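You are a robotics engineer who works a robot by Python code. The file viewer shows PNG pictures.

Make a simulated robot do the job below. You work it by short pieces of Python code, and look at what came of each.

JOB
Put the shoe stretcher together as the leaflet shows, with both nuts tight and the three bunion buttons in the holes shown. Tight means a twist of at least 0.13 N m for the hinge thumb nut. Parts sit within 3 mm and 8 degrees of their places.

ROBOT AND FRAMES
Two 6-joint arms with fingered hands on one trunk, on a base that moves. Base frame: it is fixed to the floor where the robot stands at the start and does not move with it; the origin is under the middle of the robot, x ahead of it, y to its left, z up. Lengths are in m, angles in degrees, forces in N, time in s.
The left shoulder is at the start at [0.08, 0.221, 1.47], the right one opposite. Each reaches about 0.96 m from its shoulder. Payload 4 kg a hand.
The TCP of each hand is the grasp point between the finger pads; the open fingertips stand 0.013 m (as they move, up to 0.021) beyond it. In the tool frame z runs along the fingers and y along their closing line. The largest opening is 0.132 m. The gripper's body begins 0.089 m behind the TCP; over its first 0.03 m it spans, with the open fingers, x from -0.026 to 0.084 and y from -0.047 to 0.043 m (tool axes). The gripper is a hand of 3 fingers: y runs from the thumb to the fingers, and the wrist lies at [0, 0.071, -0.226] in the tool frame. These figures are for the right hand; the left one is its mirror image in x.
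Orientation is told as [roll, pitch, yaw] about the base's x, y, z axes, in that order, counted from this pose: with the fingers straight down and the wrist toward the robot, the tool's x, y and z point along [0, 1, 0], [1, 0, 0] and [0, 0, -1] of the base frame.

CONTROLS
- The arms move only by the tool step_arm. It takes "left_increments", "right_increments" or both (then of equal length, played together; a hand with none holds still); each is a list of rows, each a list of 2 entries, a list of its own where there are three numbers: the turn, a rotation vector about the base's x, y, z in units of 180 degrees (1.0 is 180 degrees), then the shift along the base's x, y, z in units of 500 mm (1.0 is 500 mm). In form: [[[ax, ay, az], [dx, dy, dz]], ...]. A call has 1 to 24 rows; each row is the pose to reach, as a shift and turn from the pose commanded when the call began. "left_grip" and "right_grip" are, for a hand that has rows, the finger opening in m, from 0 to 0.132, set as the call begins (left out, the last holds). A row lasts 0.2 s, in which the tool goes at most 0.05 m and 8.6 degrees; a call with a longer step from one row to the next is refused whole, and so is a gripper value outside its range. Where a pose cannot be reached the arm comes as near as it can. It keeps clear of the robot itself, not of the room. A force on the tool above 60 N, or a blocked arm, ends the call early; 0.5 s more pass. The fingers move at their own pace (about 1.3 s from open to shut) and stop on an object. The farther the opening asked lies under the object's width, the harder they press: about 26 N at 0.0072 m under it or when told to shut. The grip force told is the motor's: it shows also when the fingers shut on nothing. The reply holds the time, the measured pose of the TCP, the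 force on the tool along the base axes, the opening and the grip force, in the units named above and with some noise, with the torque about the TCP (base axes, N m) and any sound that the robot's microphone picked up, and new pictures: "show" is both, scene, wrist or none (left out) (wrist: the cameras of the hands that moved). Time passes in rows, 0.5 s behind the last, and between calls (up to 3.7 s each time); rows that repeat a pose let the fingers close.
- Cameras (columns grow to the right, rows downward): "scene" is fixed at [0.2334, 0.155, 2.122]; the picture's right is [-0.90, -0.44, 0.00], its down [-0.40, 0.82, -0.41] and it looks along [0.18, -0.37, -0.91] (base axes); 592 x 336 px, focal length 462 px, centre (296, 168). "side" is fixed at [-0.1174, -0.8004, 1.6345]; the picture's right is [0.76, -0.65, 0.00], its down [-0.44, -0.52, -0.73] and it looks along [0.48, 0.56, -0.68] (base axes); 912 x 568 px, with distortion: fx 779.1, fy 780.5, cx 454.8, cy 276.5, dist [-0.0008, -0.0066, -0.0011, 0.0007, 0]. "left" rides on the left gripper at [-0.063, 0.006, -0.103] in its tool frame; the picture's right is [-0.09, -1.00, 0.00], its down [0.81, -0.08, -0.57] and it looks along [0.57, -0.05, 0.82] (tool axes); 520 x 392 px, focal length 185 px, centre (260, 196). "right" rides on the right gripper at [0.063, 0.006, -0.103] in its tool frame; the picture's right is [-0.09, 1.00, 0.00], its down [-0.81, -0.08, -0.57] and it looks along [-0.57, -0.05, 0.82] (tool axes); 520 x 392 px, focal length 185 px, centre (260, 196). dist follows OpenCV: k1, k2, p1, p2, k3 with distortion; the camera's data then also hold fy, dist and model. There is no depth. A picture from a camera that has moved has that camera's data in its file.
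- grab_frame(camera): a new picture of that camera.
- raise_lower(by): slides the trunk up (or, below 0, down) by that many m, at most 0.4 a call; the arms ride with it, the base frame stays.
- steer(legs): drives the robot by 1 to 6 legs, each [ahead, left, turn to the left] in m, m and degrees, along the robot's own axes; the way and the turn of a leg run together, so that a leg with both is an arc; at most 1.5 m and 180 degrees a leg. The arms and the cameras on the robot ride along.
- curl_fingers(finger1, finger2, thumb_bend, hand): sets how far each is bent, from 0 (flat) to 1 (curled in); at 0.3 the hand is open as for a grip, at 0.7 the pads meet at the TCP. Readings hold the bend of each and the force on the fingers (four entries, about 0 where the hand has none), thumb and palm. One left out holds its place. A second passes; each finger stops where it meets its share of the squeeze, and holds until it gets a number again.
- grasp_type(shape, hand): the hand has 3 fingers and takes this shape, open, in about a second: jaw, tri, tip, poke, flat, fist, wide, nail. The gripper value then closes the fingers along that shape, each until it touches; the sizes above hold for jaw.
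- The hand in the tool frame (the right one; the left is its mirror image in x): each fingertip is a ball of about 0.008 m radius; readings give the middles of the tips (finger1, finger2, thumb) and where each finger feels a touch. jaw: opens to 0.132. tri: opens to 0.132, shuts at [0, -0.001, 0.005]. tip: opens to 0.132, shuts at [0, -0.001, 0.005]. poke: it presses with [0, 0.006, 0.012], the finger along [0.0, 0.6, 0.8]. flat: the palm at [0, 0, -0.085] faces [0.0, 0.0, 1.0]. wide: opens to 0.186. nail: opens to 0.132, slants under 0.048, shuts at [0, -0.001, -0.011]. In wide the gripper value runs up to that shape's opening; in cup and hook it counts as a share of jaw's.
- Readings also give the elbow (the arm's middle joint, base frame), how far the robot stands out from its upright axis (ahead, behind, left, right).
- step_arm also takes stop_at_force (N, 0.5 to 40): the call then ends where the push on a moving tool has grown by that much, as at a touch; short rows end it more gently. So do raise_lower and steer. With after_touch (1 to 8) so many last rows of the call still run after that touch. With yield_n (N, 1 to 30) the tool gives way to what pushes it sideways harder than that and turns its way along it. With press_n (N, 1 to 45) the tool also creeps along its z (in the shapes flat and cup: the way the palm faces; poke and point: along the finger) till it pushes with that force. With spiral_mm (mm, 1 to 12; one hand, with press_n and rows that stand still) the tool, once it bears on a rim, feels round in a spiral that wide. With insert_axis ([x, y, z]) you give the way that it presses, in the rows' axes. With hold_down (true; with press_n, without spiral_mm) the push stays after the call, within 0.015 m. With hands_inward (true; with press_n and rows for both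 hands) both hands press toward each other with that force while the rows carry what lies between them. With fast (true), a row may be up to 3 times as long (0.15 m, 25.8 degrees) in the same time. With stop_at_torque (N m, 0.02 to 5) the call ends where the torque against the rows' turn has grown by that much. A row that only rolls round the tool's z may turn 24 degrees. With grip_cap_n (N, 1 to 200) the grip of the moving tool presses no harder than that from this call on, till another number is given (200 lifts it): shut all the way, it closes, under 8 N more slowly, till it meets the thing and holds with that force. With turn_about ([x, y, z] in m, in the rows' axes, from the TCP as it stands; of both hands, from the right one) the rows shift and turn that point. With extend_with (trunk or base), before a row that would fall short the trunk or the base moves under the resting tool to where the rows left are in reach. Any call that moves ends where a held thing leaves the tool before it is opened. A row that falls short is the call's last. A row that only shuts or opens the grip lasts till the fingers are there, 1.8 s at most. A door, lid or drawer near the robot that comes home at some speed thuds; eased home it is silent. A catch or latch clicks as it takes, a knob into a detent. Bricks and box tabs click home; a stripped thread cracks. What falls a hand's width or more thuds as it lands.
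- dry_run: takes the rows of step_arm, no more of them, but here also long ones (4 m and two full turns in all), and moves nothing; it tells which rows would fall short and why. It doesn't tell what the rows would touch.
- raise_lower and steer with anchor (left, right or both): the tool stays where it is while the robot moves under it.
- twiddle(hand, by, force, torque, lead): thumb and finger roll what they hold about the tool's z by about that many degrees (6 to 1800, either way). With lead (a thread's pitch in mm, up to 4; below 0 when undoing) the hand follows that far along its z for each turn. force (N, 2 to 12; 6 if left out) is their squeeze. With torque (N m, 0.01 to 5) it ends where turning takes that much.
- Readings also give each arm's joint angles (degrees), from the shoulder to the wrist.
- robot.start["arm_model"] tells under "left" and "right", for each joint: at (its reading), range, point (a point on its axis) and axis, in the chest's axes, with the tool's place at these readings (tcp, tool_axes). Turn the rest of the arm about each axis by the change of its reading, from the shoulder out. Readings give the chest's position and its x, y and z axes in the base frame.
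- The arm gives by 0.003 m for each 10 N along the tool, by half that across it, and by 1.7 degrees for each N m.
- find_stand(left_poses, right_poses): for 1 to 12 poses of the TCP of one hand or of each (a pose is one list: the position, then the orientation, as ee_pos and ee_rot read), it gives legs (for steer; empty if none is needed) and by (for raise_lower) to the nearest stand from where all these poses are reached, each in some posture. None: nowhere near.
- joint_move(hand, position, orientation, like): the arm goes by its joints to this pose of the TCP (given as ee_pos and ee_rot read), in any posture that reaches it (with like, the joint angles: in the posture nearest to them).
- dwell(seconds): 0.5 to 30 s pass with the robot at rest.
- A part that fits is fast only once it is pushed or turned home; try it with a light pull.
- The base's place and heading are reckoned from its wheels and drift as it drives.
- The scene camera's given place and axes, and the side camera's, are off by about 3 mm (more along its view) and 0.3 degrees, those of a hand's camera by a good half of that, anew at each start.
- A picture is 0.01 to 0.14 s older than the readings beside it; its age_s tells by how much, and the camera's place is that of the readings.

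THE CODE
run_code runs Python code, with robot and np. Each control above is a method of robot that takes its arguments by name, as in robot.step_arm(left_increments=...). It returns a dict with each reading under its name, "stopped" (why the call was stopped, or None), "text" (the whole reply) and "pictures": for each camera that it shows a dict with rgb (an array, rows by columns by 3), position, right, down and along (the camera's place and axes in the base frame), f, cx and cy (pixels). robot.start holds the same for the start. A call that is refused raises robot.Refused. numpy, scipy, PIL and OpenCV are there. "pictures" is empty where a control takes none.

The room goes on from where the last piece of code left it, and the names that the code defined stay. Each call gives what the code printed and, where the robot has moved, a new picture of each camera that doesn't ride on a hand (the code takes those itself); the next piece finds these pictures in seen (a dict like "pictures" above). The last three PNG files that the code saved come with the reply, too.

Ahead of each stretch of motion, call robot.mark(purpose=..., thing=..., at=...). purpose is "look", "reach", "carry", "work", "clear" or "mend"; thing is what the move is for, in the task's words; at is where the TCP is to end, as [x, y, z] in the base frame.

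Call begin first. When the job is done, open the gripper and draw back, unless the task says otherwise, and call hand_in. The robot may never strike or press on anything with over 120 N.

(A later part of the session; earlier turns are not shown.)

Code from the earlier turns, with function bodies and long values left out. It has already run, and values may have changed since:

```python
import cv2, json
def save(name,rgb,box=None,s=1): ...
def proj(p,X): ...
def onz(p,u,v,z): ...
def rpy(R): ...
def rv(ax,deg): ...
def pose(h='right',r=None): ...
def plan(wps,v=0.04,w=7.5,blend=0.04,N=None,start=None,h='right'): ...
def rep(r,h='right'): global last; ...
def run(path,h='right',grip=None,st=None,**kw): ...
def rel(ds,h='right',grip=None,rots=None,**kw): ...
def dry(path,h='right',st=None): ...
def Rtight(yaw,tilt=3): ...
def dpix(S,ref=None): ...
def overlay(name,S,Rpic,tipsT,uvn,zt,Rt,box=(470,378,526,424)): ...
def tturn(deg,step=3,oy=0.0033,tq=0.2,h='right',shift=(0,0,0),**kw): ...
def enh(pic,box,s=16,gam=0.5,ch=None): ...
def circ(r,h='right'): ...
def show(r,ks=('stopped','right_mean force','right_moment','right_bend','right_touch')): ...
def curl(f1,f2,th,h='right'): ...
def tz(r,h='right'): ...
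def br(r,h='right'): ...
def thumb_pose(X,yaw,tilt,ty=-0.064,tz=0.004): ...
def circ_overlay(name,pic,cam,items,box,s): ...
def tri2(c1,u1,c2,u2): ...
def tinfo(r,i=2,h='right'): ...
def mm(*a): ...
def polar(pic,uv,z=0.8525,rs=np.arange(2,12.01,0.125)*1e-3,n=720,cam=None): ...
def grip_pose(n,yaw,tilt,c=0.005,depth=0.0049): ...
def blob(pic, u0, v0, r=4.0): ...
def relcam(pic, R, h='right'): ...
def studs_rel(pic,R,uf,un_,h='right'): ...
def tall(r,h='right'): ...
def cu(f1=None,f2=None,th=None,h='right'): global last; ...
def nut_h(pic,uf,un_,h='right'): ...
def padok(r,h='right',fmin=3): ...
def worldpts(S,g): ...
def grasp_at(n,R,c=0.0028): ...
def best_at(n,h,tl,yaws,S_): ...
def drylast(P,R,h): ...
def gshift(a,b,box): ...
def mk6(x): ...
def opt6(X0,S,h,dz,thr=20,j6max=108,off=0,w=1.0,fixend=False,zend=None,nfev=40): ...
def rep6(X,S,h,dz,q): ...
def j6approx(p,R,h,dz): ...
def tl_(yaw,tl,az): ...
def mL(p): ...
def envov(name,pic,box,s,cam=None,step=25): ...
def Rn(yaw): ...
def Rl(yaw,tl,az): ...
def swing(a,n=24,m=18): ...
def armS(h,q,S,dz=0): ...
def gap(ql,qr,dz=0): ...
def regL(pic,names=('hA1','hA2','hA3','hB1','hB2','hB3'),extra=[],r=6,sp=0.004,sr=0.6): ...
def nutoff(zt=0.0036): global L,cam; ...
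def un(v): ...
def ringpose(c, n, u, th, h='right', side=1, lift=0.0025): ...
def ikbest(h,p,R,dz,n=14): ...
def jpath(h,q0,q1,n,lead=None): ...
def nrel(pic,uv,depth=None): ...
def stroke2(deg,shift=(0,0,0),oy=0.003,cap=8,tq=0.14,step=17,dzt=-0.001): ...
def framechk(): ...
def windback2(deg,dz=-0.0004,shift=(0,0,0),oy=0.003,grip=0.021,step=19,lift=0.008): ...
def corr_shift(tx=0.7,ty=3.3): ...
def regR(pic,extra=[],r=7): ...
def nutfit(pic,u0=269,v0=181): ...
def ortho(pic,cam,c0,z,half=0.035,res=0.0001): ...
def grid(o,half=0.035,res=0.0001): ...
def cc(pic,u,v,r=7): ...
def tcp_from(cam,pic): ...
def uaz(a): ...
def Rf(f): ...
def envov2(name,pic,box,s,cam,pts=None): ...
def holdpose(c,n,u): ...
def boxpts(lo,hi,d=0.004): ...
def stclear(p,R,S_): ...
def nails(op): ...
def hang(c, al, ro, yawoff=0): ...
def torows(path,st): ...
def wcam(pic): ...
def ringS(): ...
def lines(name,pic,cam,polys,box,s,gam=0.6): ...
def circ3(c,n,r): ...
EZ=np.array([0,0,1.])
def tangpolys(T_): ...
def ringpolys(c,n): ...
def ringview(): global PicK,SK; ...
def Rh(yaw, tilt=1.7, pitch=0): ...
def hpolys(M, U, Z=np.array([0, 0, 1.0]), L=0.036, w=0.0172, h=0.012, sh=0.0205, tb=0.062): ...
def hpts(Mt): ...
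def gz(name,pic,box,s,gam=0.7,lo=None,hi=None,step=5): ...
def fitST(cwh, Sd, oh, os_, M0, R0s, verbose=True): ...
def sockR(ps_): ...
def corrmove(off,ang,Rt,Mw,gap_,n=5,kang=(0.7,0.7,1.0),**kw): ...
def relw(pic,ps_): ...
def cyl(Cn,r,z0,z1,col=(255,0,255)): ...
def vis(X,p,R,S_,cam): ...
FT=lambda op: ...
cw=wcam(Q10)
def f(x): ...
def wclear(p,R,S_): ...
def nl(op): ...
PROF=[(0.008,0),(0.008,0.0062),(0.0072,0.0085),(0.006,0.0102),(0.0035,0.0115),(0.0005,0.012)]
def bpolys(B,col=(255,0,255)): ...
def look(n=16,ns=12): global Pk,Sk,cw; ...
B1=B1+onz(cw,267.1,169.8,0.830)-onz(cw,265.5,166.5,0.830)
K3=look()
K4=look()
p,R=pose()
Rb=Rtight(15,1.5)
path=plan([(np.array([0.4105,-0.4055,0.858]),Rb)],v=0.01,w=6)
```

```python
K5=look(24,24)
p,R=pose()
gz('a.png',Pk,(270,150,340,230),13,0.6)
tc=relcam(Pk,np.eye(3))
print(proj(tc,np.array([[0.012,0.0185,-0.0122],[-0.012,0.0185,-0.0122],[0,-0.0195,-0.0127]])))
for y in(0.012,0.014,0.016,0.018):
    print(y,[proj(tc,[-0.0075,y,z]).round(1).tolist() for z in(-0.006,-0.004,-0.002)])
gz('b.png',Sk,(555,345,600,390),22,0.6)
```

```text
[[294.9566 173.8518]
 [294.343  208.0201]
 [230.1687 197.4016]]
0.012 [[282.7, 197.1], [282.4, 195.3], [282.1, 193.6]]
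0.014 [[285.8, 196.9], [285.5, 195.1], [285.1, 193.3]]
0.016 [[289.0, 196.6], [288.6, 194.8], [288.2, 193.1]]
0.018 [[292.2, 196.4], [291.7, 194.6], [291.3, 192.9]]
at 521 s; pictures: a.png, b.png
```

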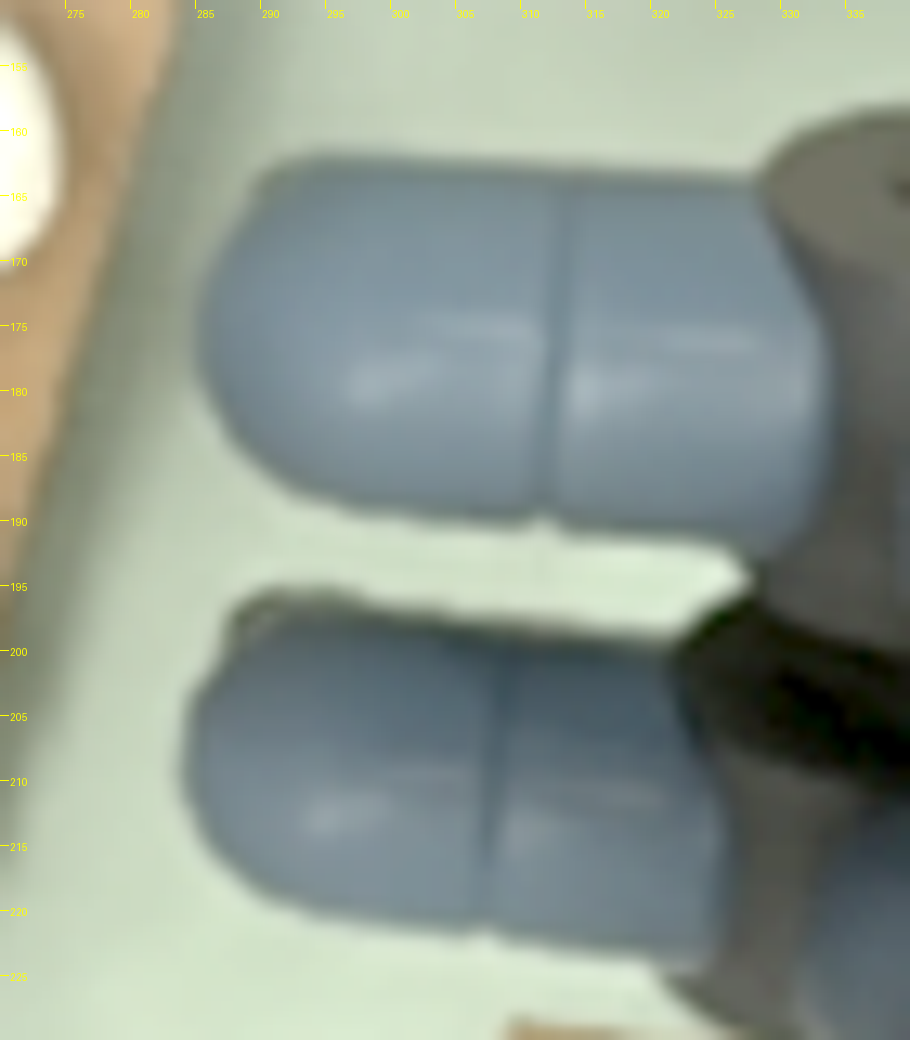

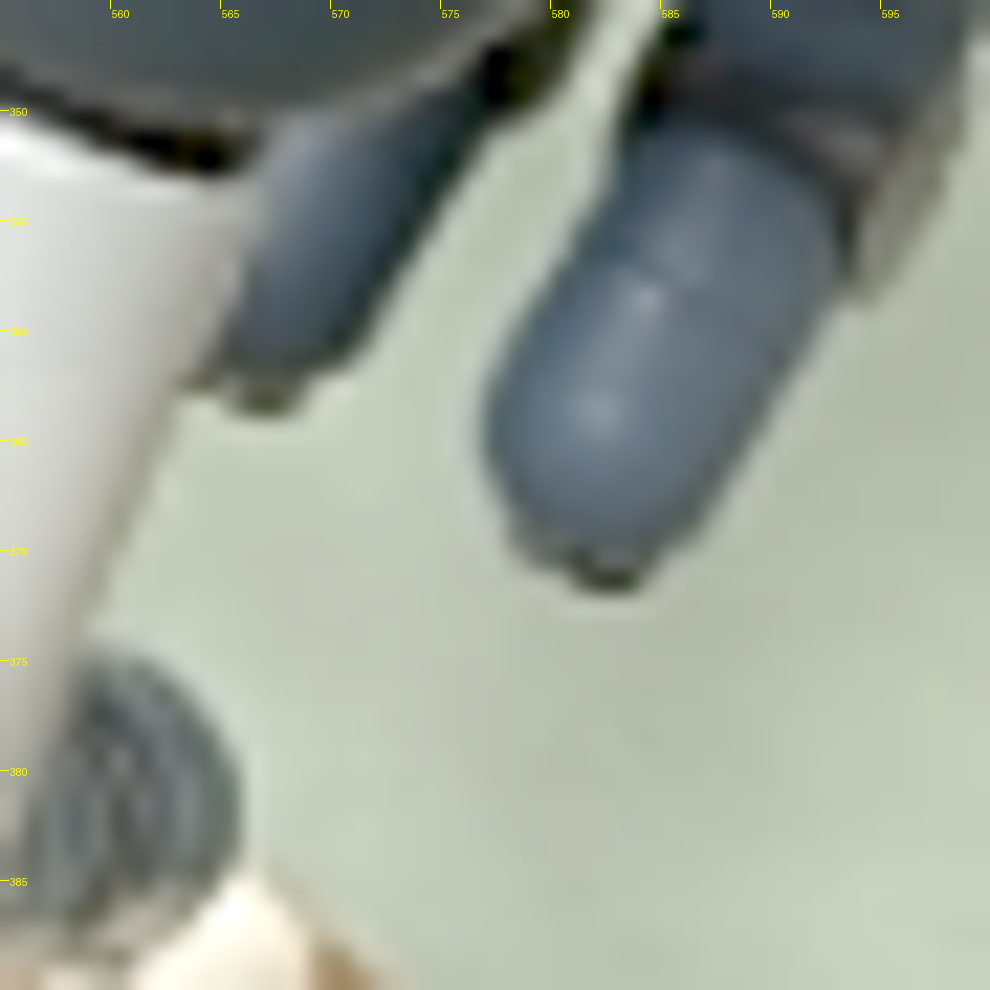

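```python
def sil(cam,B):
    X=np.vstack([circ3(B+[0,0,z],EZ,r) for r,z in PROF]);uv=proj(cam,X);return (uv.min(0)+uv.max(0))/2,uv.max(0)-uv.min(0)
def wblob(pic,u,v,r=16):
    a=pic['rgb'][int(v-r):int(v+r),int(u-r):int(u+r)].astype(np.float32);a=cv2.resize(a,None,fx=8,fy=8,interpolation=cv2.INTER_CUBIC)
    b=a[...,2];c0=b[int((v-int(v-r))*8),int((u-int(u-r))*8)];return b
def bfix(cam,B,uv):
    c_,_=sil(cam,B);return B+onz(cam,*uv,B[2]+0.005)-onz(cam,*c_,B[2]+0.005)
B1=bfix(cw,B1,(263.7,161.2));print(B1,sil(cw,B1))
p,R=pose();Rb=Rtight(15,1.2)
pt=B1+[0,0,0.008+0.009]-Rb@[0.0003,0.0018,-0.0122];print(pt)
path=plan([(pt+[0,0,0.012],Rb),(pt,Rb)],v=0.008,blend=0.006)
print(len(path))
run(path,grip=0.013)
K6=look()
lines('a.png',Pk,cw,bpolys(B1),(220,145,315,230),11,gam=0.8)
gz('b.png',Sk,(520,350,610,430),11,0.8)
```

```text
[ 0.4118 -0.4028  0.8249] (array([263.6944, 161.2119]), array([21.0201, 22.9767]))
[ 0.4103 -0.4035  0.8297]
6
t 522.2 stopped None
  ee_pos [0.4113, -0.4051, 0.8297];  ee_rot [-0.3, -1.1, 15.2];  force [-0.4, -0.4, 0.5];  moment [0.01, 0.01, 0.02];  gripper_width 0.0124;  grasp_force 0.0;  finger forces [0.1, 0.1, 0.0, 0.1, 0.1, 0.0];  fingertips [[0.0117, 0.0137, -0.0099], [-0.0122, 0.0158, -0.011], [-0.0002, -0.0148, -0.0115]];  joint angles [22.9, 14.3, 0.0, 51.6, -23.1, -97.4, -34.5]; chest [0.002, -0.0011, 1.5877]
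  | right joints allow a turn about the tool's z of: [220.0, -130.0]
at 522 s; pictures: scene, side, a.png, b.png
```

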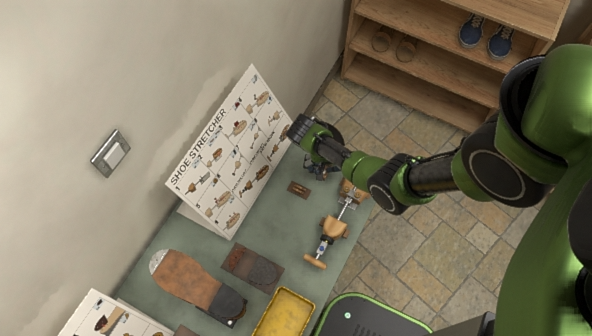

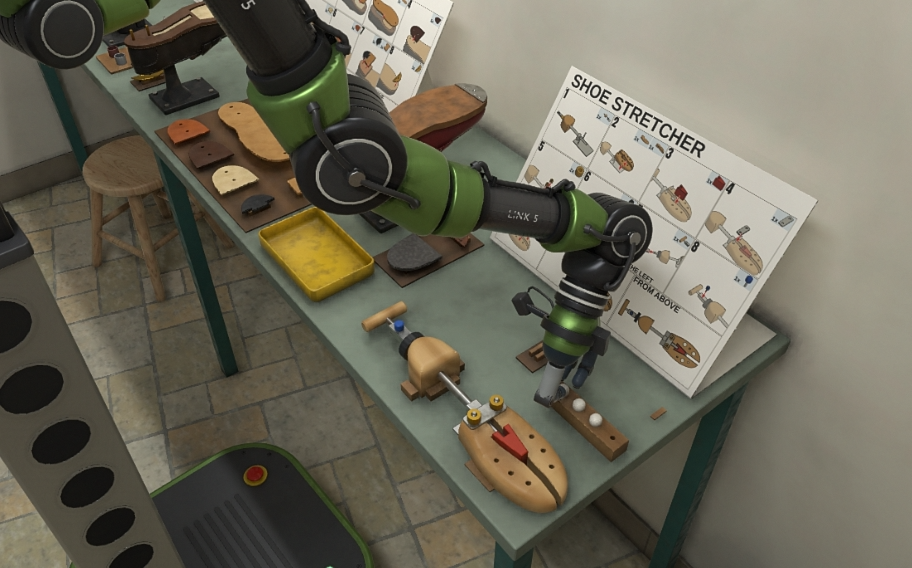

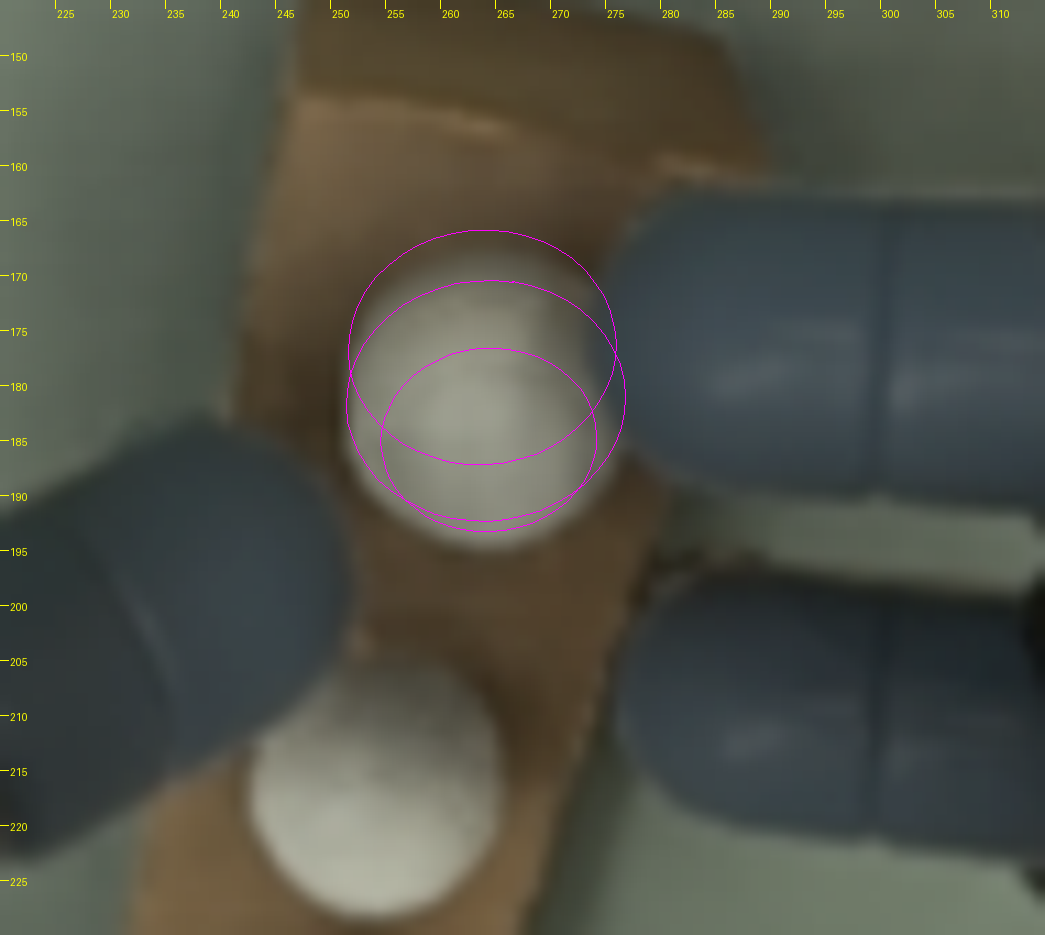

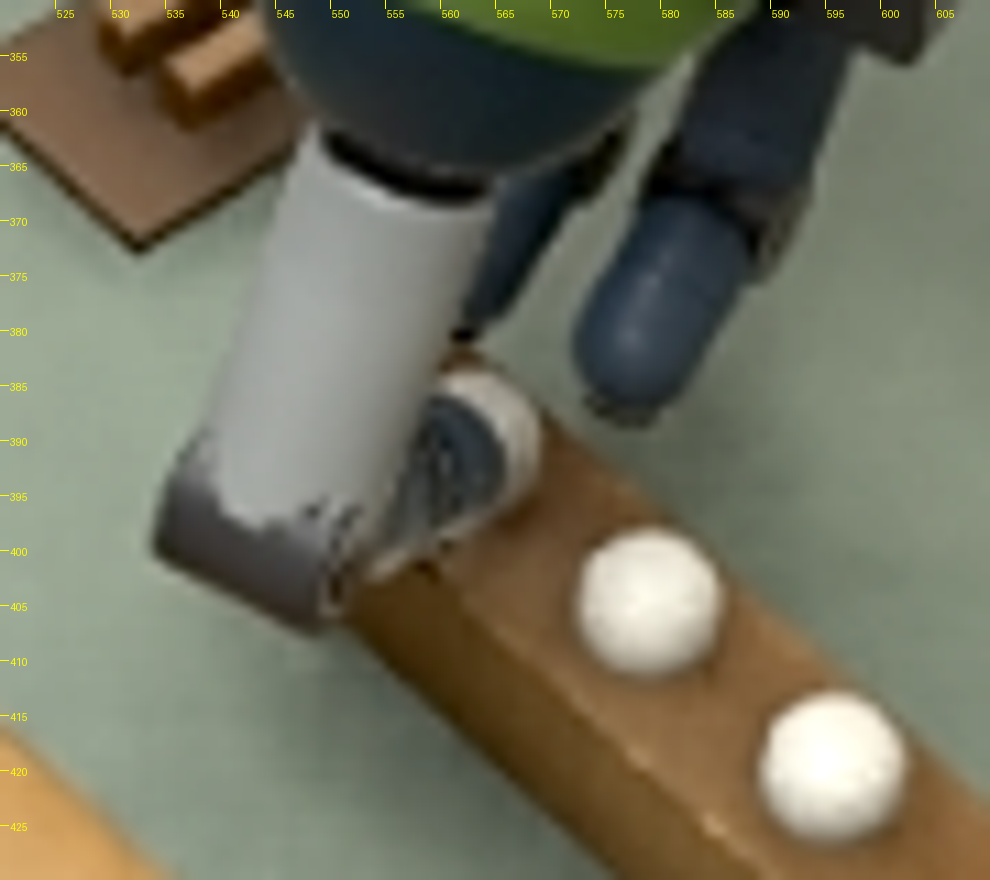

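```python
B1=bfix(cw,B1,(263.9,181.3));p,R=pose()
pt=B1+[0,0,0.008]-R@[0.0003,0.0026,-0.011];d=pt-p;print(B1,d*1e3)
dxy=np.r_[d[:2],0]
zs=[1.5,3.5,5.5,7,8,9,10,11,12]
rel([dxy*min(1,(i+1)/2)+[0,0,-z*1e-3] for i,z in enumerate(zs)],stop_at_force=4)
K7=look()
lines('a.png',Pk,cw,bpolys(B1),(220,145,315,230),11,gam=0.8)
gz('b.png',Sk,(520,350,610,430),11,0.8)
```

```text
[ 0.4118 -0.4041  0.8249] [-1.7081  0.0524 -7.8462]
t 524.4 stopped stopped in row 8 (right hand): the force on the tool changed by as much as was asked; the commanded pose now lies on the row's line, as far along as the tool got
  ee_pos [0.4083, -0.4046, 0.8228];  ee_rot [-0.3, -1.1, 15.2];  force [0.6, 0.3, 0.2];  moment [0.04, -0.02, 0.02];  gripper_width 0.0125;  grasp_force 0.1;  finger forces [0.0, 0.1, 0.1, 0.1, 0.1, 0.0];  fingertips [[0.0117, 0.0137, -0.0099], [-0.0122, 0.0158, -0.011], [0.0003, -0.0161, -0.0115]];  joint angles [22.9, 14.8, 0.0, 49.2, -23.1, -95.6, -33.8]; chest [0.0027, -0.0002, 1.5868]
  | right joints allow a turn about the tool's z of: [220.0, -130.0]
  | stopped in row 8 (right hand): the force on the tool changed by as much as was asked; the commanded pose now lies on the row's line, as far along as the tool got
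at 524 s; pictures: scene, side, a.png, b.png
```

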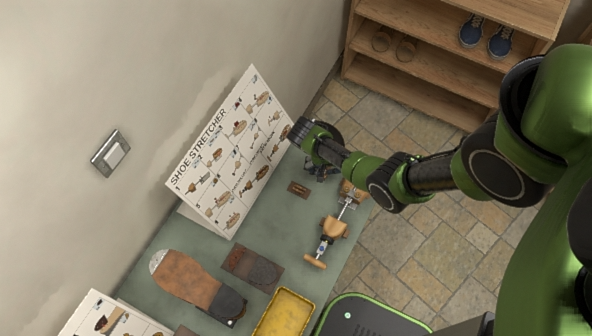

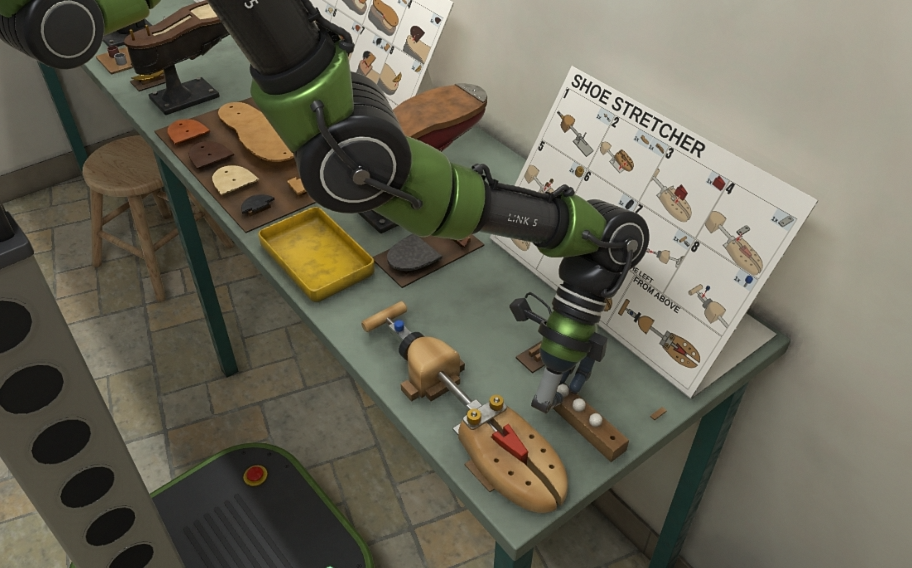

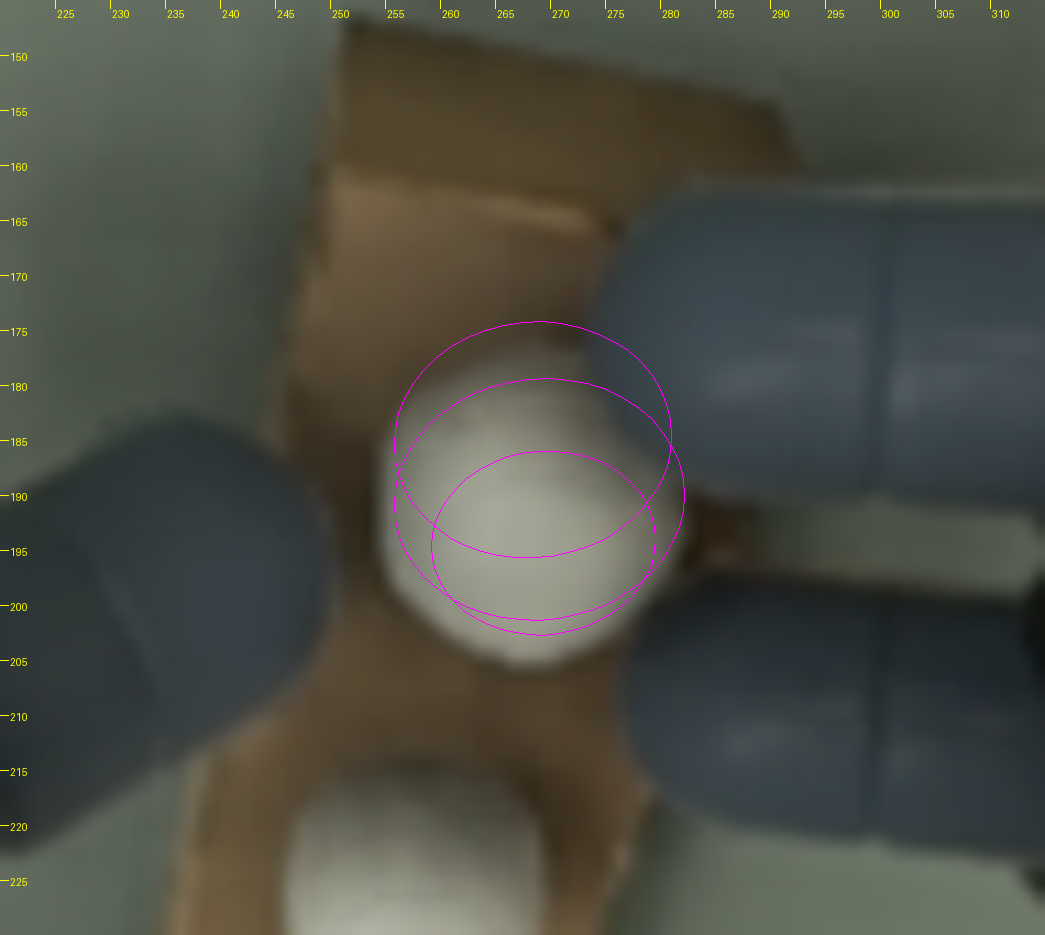

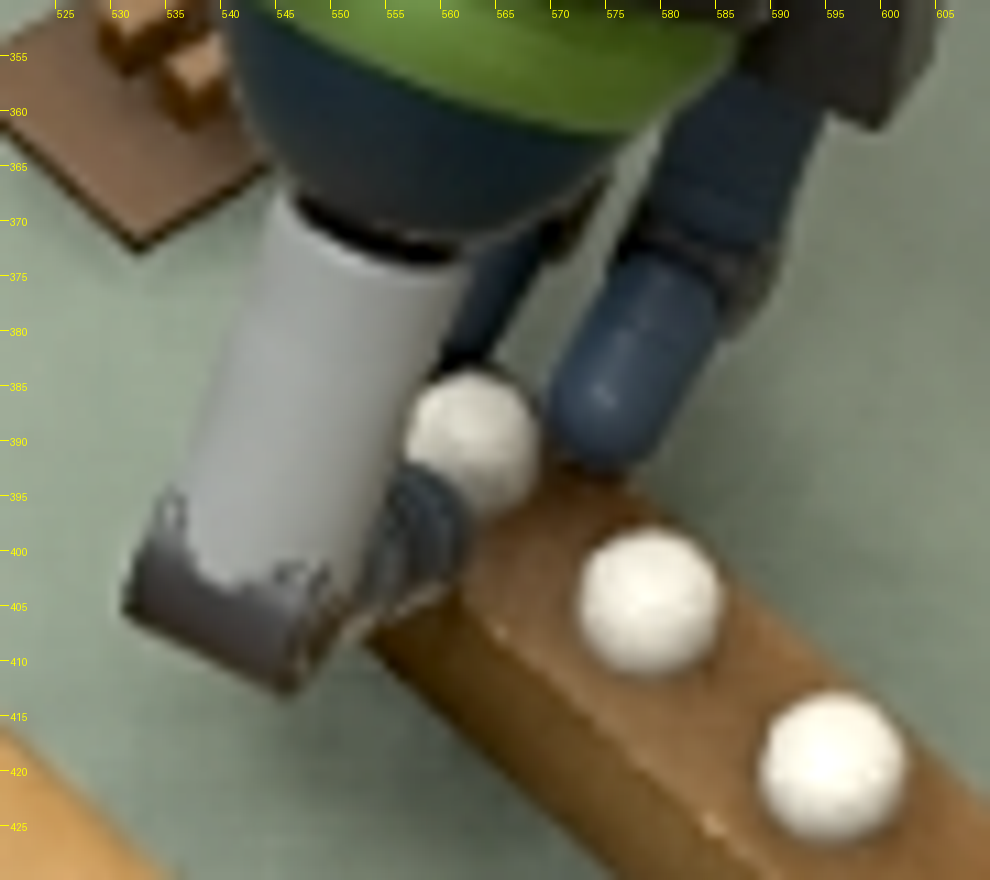

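```python
B1=bfix(cw,B1,(267.8,191.0));p,R=pose();t=R.T@(B1+[0,0,0.008]-p);print(t*1e3)
d=R@np.array([t[0]-0.0001,t[1]-0.0028,0]);d[2]=0
rel([d,d+[0,0,-0.0012],d+[0,0,-0.0022],d+[0,0,-0.0025]])
K8=look()
lines('a.png',Pk,cw,bpolys(B1),(220,145,315,230),11,gam=0.8)
```

```text
[ -2.2174   2.8441 -10.0358]
t 525.3 stopped None
  ee_pos [0.4093, -0.4065, 0.8203];  ee_rot [-0.3, -1.2, 15.2];  force [0.1, 1.1, 4.3];  moment [0.0, -0.03, -0.02];  gripper_width 0.0138;  grasp_force 0.0;  finger forces [2.6, 1.0, 0.0, 0.1, 1.6, 0.1];  fingertips [[0.0122, 0.014, -0.0116], [-0.0122, 0.0158, -0.011], [-0.0004, -0.0159, -0.0118]];  joint angles [23.2, 15.4, 0.0, 48.0, -23.2, -95.0, -33.8]; chest [0.0014, 0.0006, 1.5864]
  | right_touch: [[0.0096, 0.0121, -0.0063], [-0.0103, 0.0095, -0.0027], [-0.0046, -0.0137, -0.002]]
  | right joints allow a turn about the tool's z of: [220.0, -120.0]
at 525 s; pictures: scene, side, a.png
```

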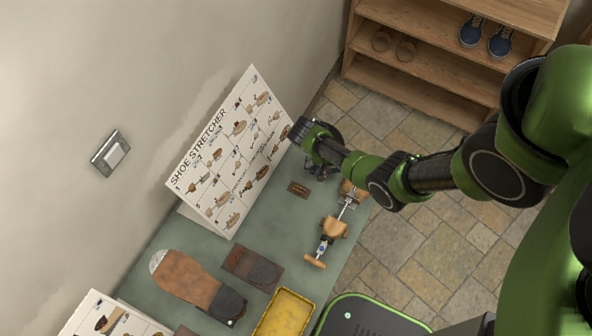

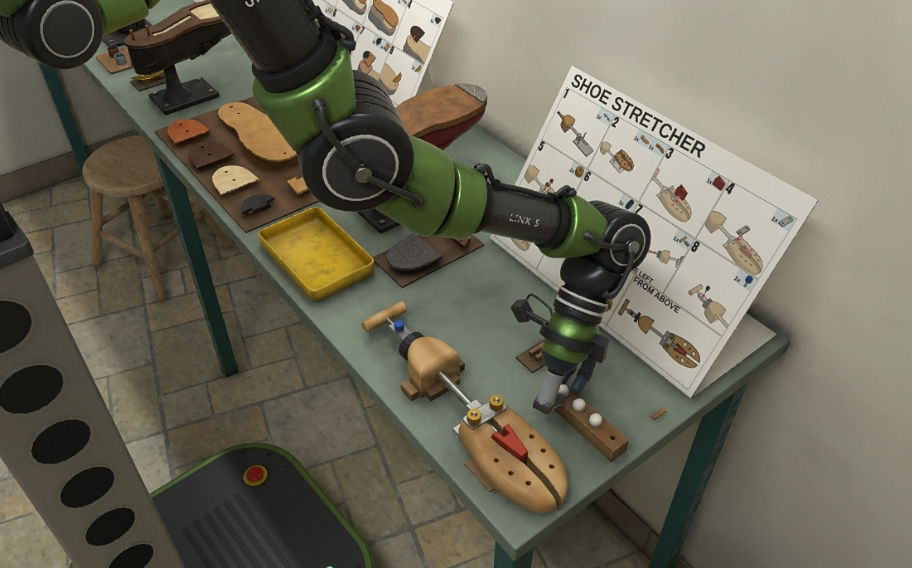

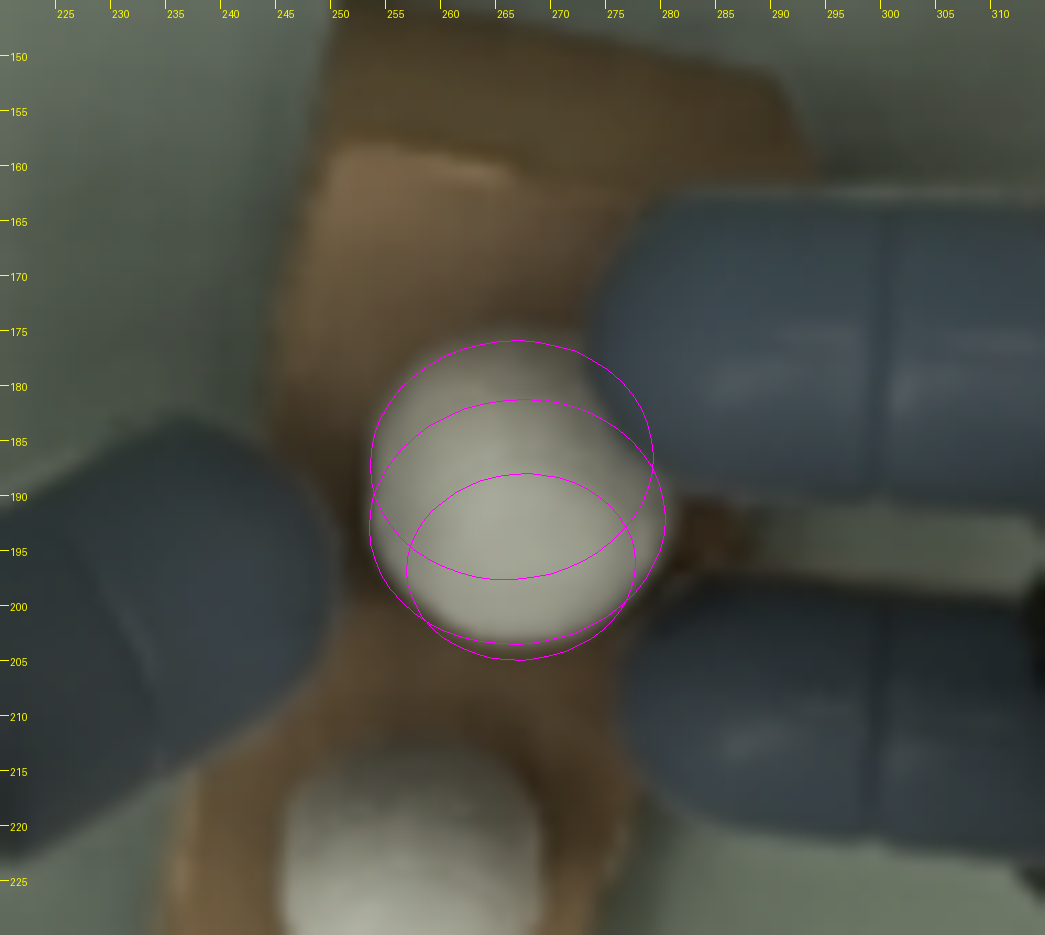

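```python
rel([[0,0,0.0]]*5,grip=0.0,grip_cap_n=5)
K9=look()
lines('a.png',Pk,cw,bpolys(B1),(220,145,315,230),11,gam=0.8)
gz('b.png',Sk,(520,350,610,430),11,0.8)
```

```text
t 526.5 stopped None
  ee_pos [0.4075, -0.4074, 0.8198];  ee_rot [-0.2, -1.2, 15.2];  force [-1.5, 2.2, 2.1];  moment [0.03, 0.04, -0.03];  gripper_width 0.0105;  grasp_force 5.3;  finger forces [3.3, 0.7, 0.0, 0.0, 4.2, 0.1];  fingertips [[0.0122, 0.014, -0.0116], [-0.012, 0.0072, -0.0112], [-0.0004, -0.0159, -0.0118]];  joint angles [23.2, 15.4, 0.0, 47.9, -23.2, -94.9, -33.7]; chest [0.0015, 0.0001, 1.5863]
  | left_mean force: [0.08, -0.25, 0.04]
  | right_mean force: [-1.05, 1.9, 3.42]
  | right_touch: [[0.0094, 0.0102, -0.0083], [-0.0051, 0.0054, -0.0131], [-0.0056, -0.0147, -0.0019]]
  | right joints allow a turn about the tool's z of: [220.0, -120.0]
at 527 s; pictures: scene, side, a.png, b.png
```

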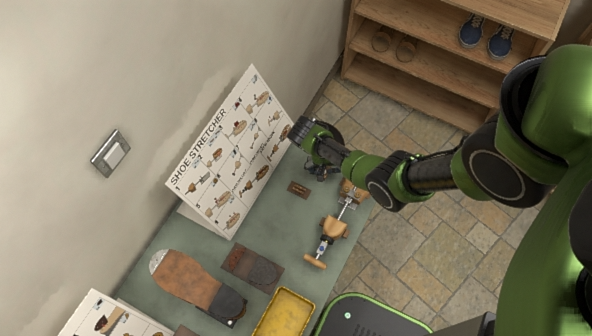

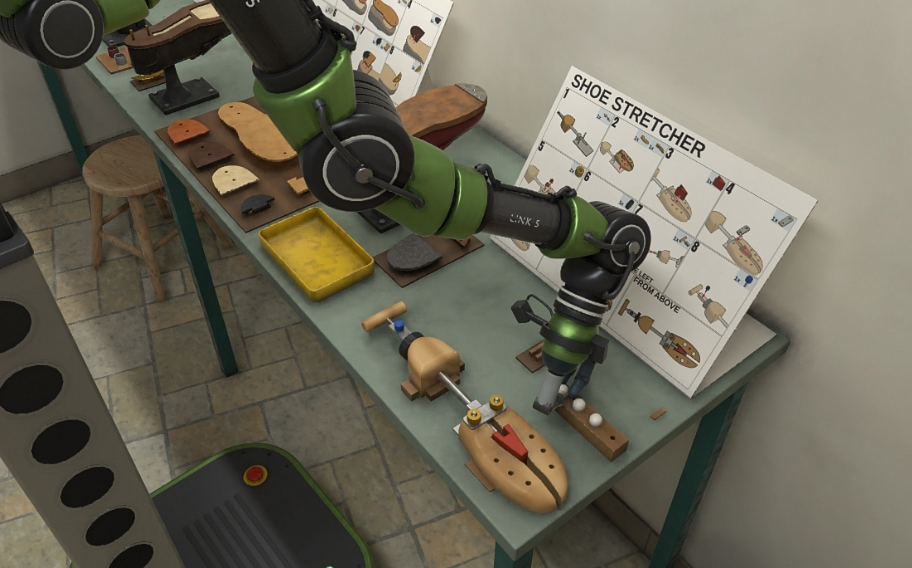

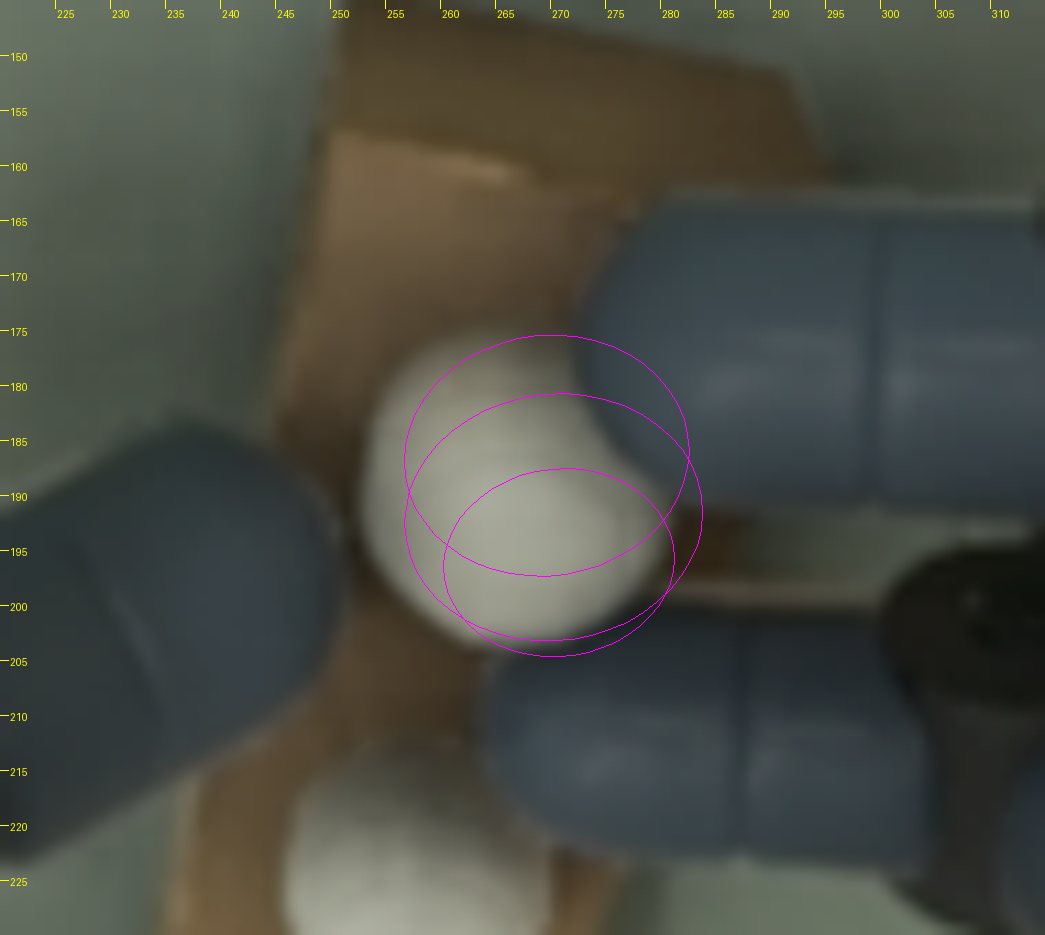

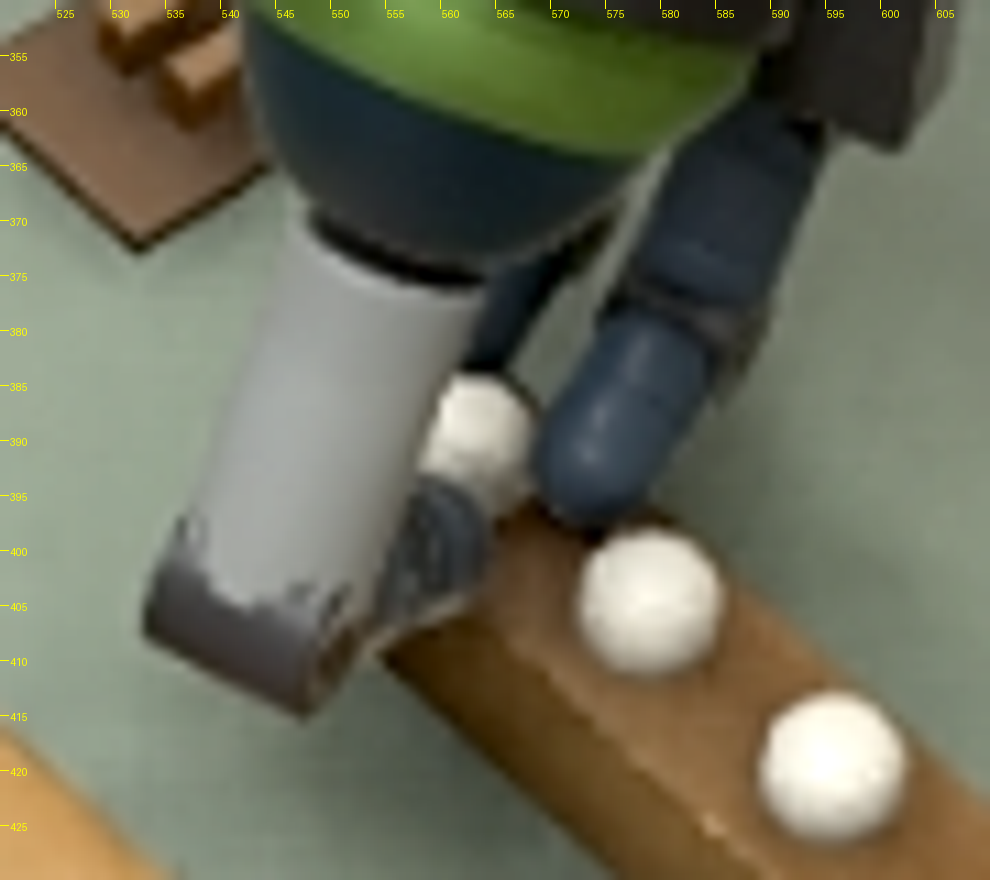

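```python
rel([[0,0,0.0008],[0,0,0.0015],[0,0,0.0015],[0,0,0.0015]])
K10=look()
lines('a.png',Pk,cw,bpolys(B1),(220,145,315,230),11,gam=0.8)
gz('b.png',Sk,(520,350,610,430),11,0.8)
```

```text
t 527.7 stopped None
  ee_pos [0.4077, -0.4072, 0.8203];  ee_rot [-0.2, -1.1, 15.2];  force [-3.0, 1.5, 0.4];  moment [0.02, -0.01, -0.09];  gripper_width 0.0096;  grasp_force 5.2;  finger forces [2.0, 0.7, 0.0, 0.0, 4.4, 0.0];  fingertips [[0.0123, 0.0135, -0.0114], [-0.0118, 0.0066, -0.0108], [-0.0004, -0.0159, -0.0118]];  joint angles [23.2, 15.4, 0.0, 48.0, -23.1, -95.1, -33.8]; chest [0.0027, -0.0007, 1.5881]
  | left_mean force: [-0.04, 0.17, -0.06]
  | right_mean force: [-2.34, 1.14, 1.03]
  | right_touch: [[0.0086, 0.0088, -0.0104], [-0.005, 0.0041, -0.0105], [-0.005, -0.0145, -0.002]]
  | right joints allow a turn about the tool's z of: [220.0, -130.0]
at 528 s; pictures: scene, side, a.png, b.png
```

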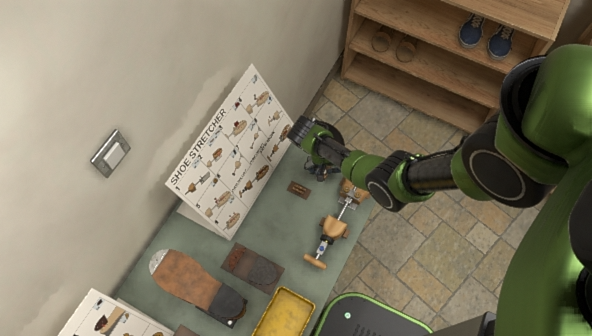

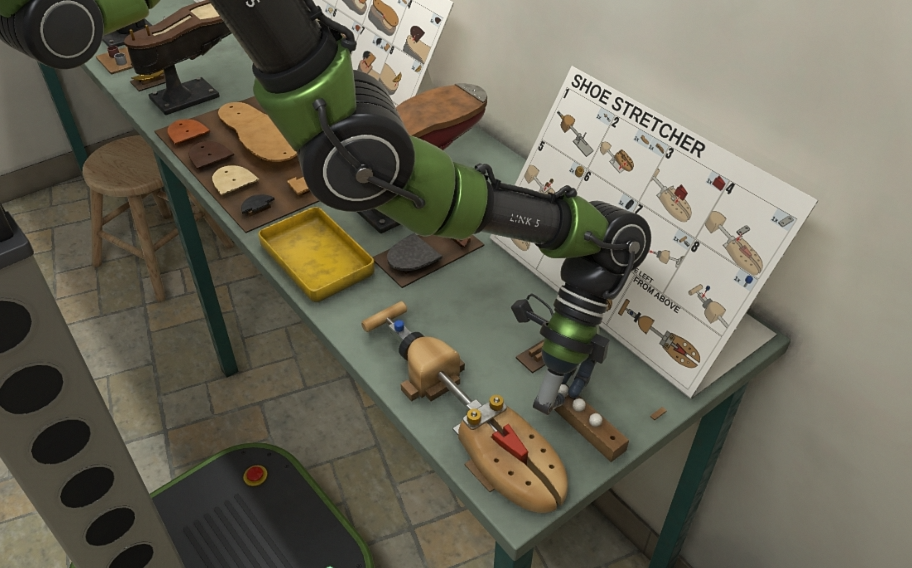

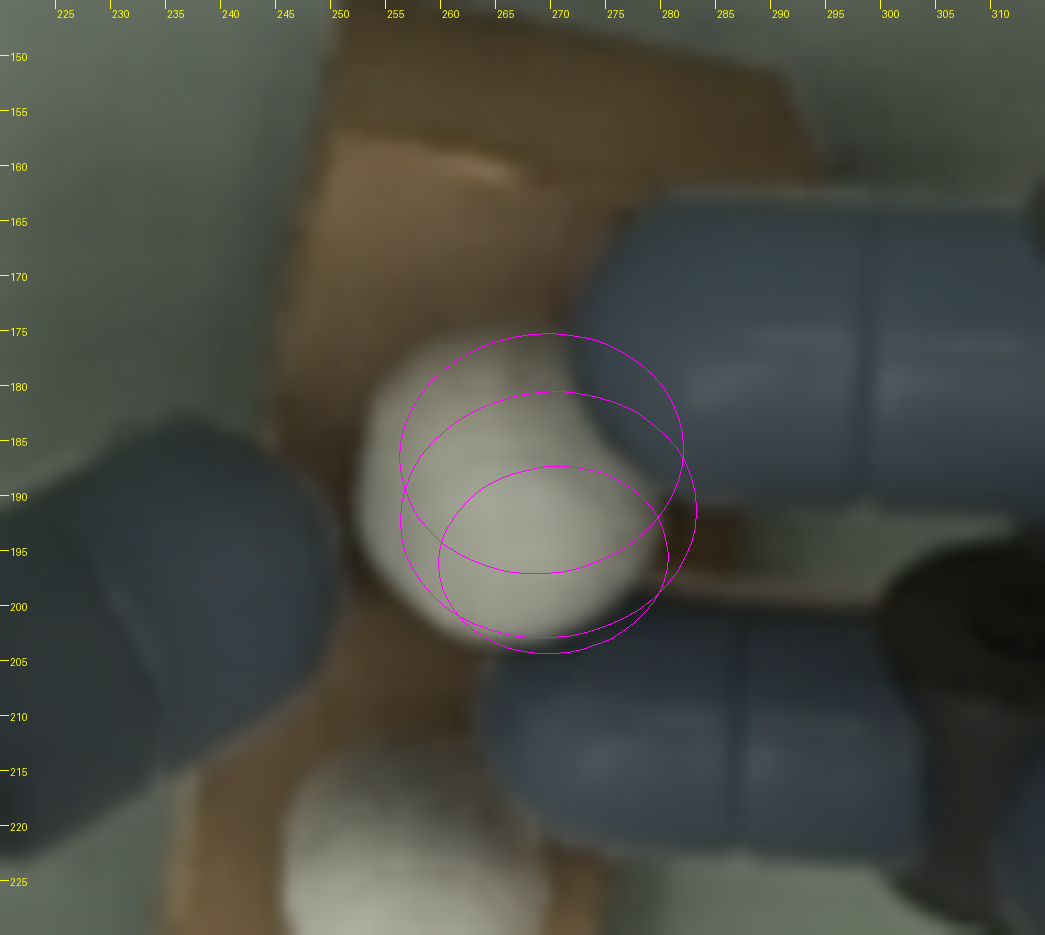

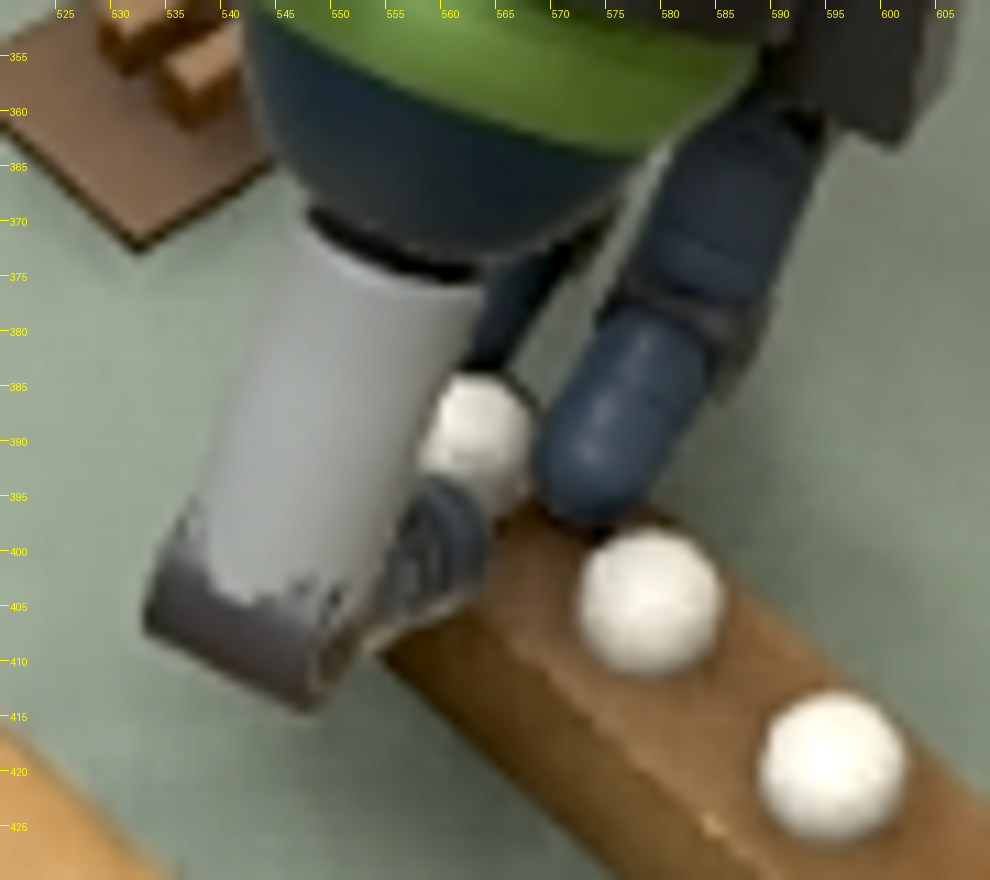

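```python
p,R=pose();piv=R@np.array([0,0.010,-0.011])
path=[]
for a in(1,2,3,3,3):
    Q_=rv(R[:,0],a)
    if (Q_@R)[2,1]>R[2,1]: Q_=rv(R[:,0],-a)
    path.append((p+piv-Q_@piv+[0,0,0.0002],Q_@R))
print(rpy(path[-1][1]))
run(path)
K11=look()
lines('a.png',Pk,cw,bpolys(B1),(220,145,315,230),11,gam=0.8)
gz('b.png',Sk,(520,350,610,430),11,0.8)
```

```text
[-0.2001  1.9    15.1895]
t 528.4 stopped stopped in row 2 (right hand): the held thing left the tool; the commanded pose is now the measured one
  ee_pos [0.4084, -0.4065, 0.8192];  ee_rot [-0.1, -1.0, 15.1];  force [-1.3, 0.2, 0.1];  moment [0.05, 0.04, 0.0];  gripper_width 0.0097;  grasp_force 5.2;  finger forces [2.1, 1.2, 0.1, 0.0, 3.3, 0.0];  fingertips [[0.0123, 0.0135, -0.0114], [-0.0118, 0.0066, -0.0108], [-0.0004, -0.0159, -0.0118]];  joint angles [23.2, 15.4, 0.0, 48.0, -23.2, -95.3, -33.7]; chest [0.0032, -0.001, 1.5881]
  | right_touch: [[0.007, 0.0089, -0.0113], [-0.0053, 0.005, -0.0094], [-0.0056, -0.0138, -0.0012]]
  | right joints allow a turn about the tool's z of: [220.0, -130.0]
  | stopped in row 2 (right hand): the held thing left the tool; the commanded pose is now the measured one
at 528 s; pictures: scene, side, a.png, b.png
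```

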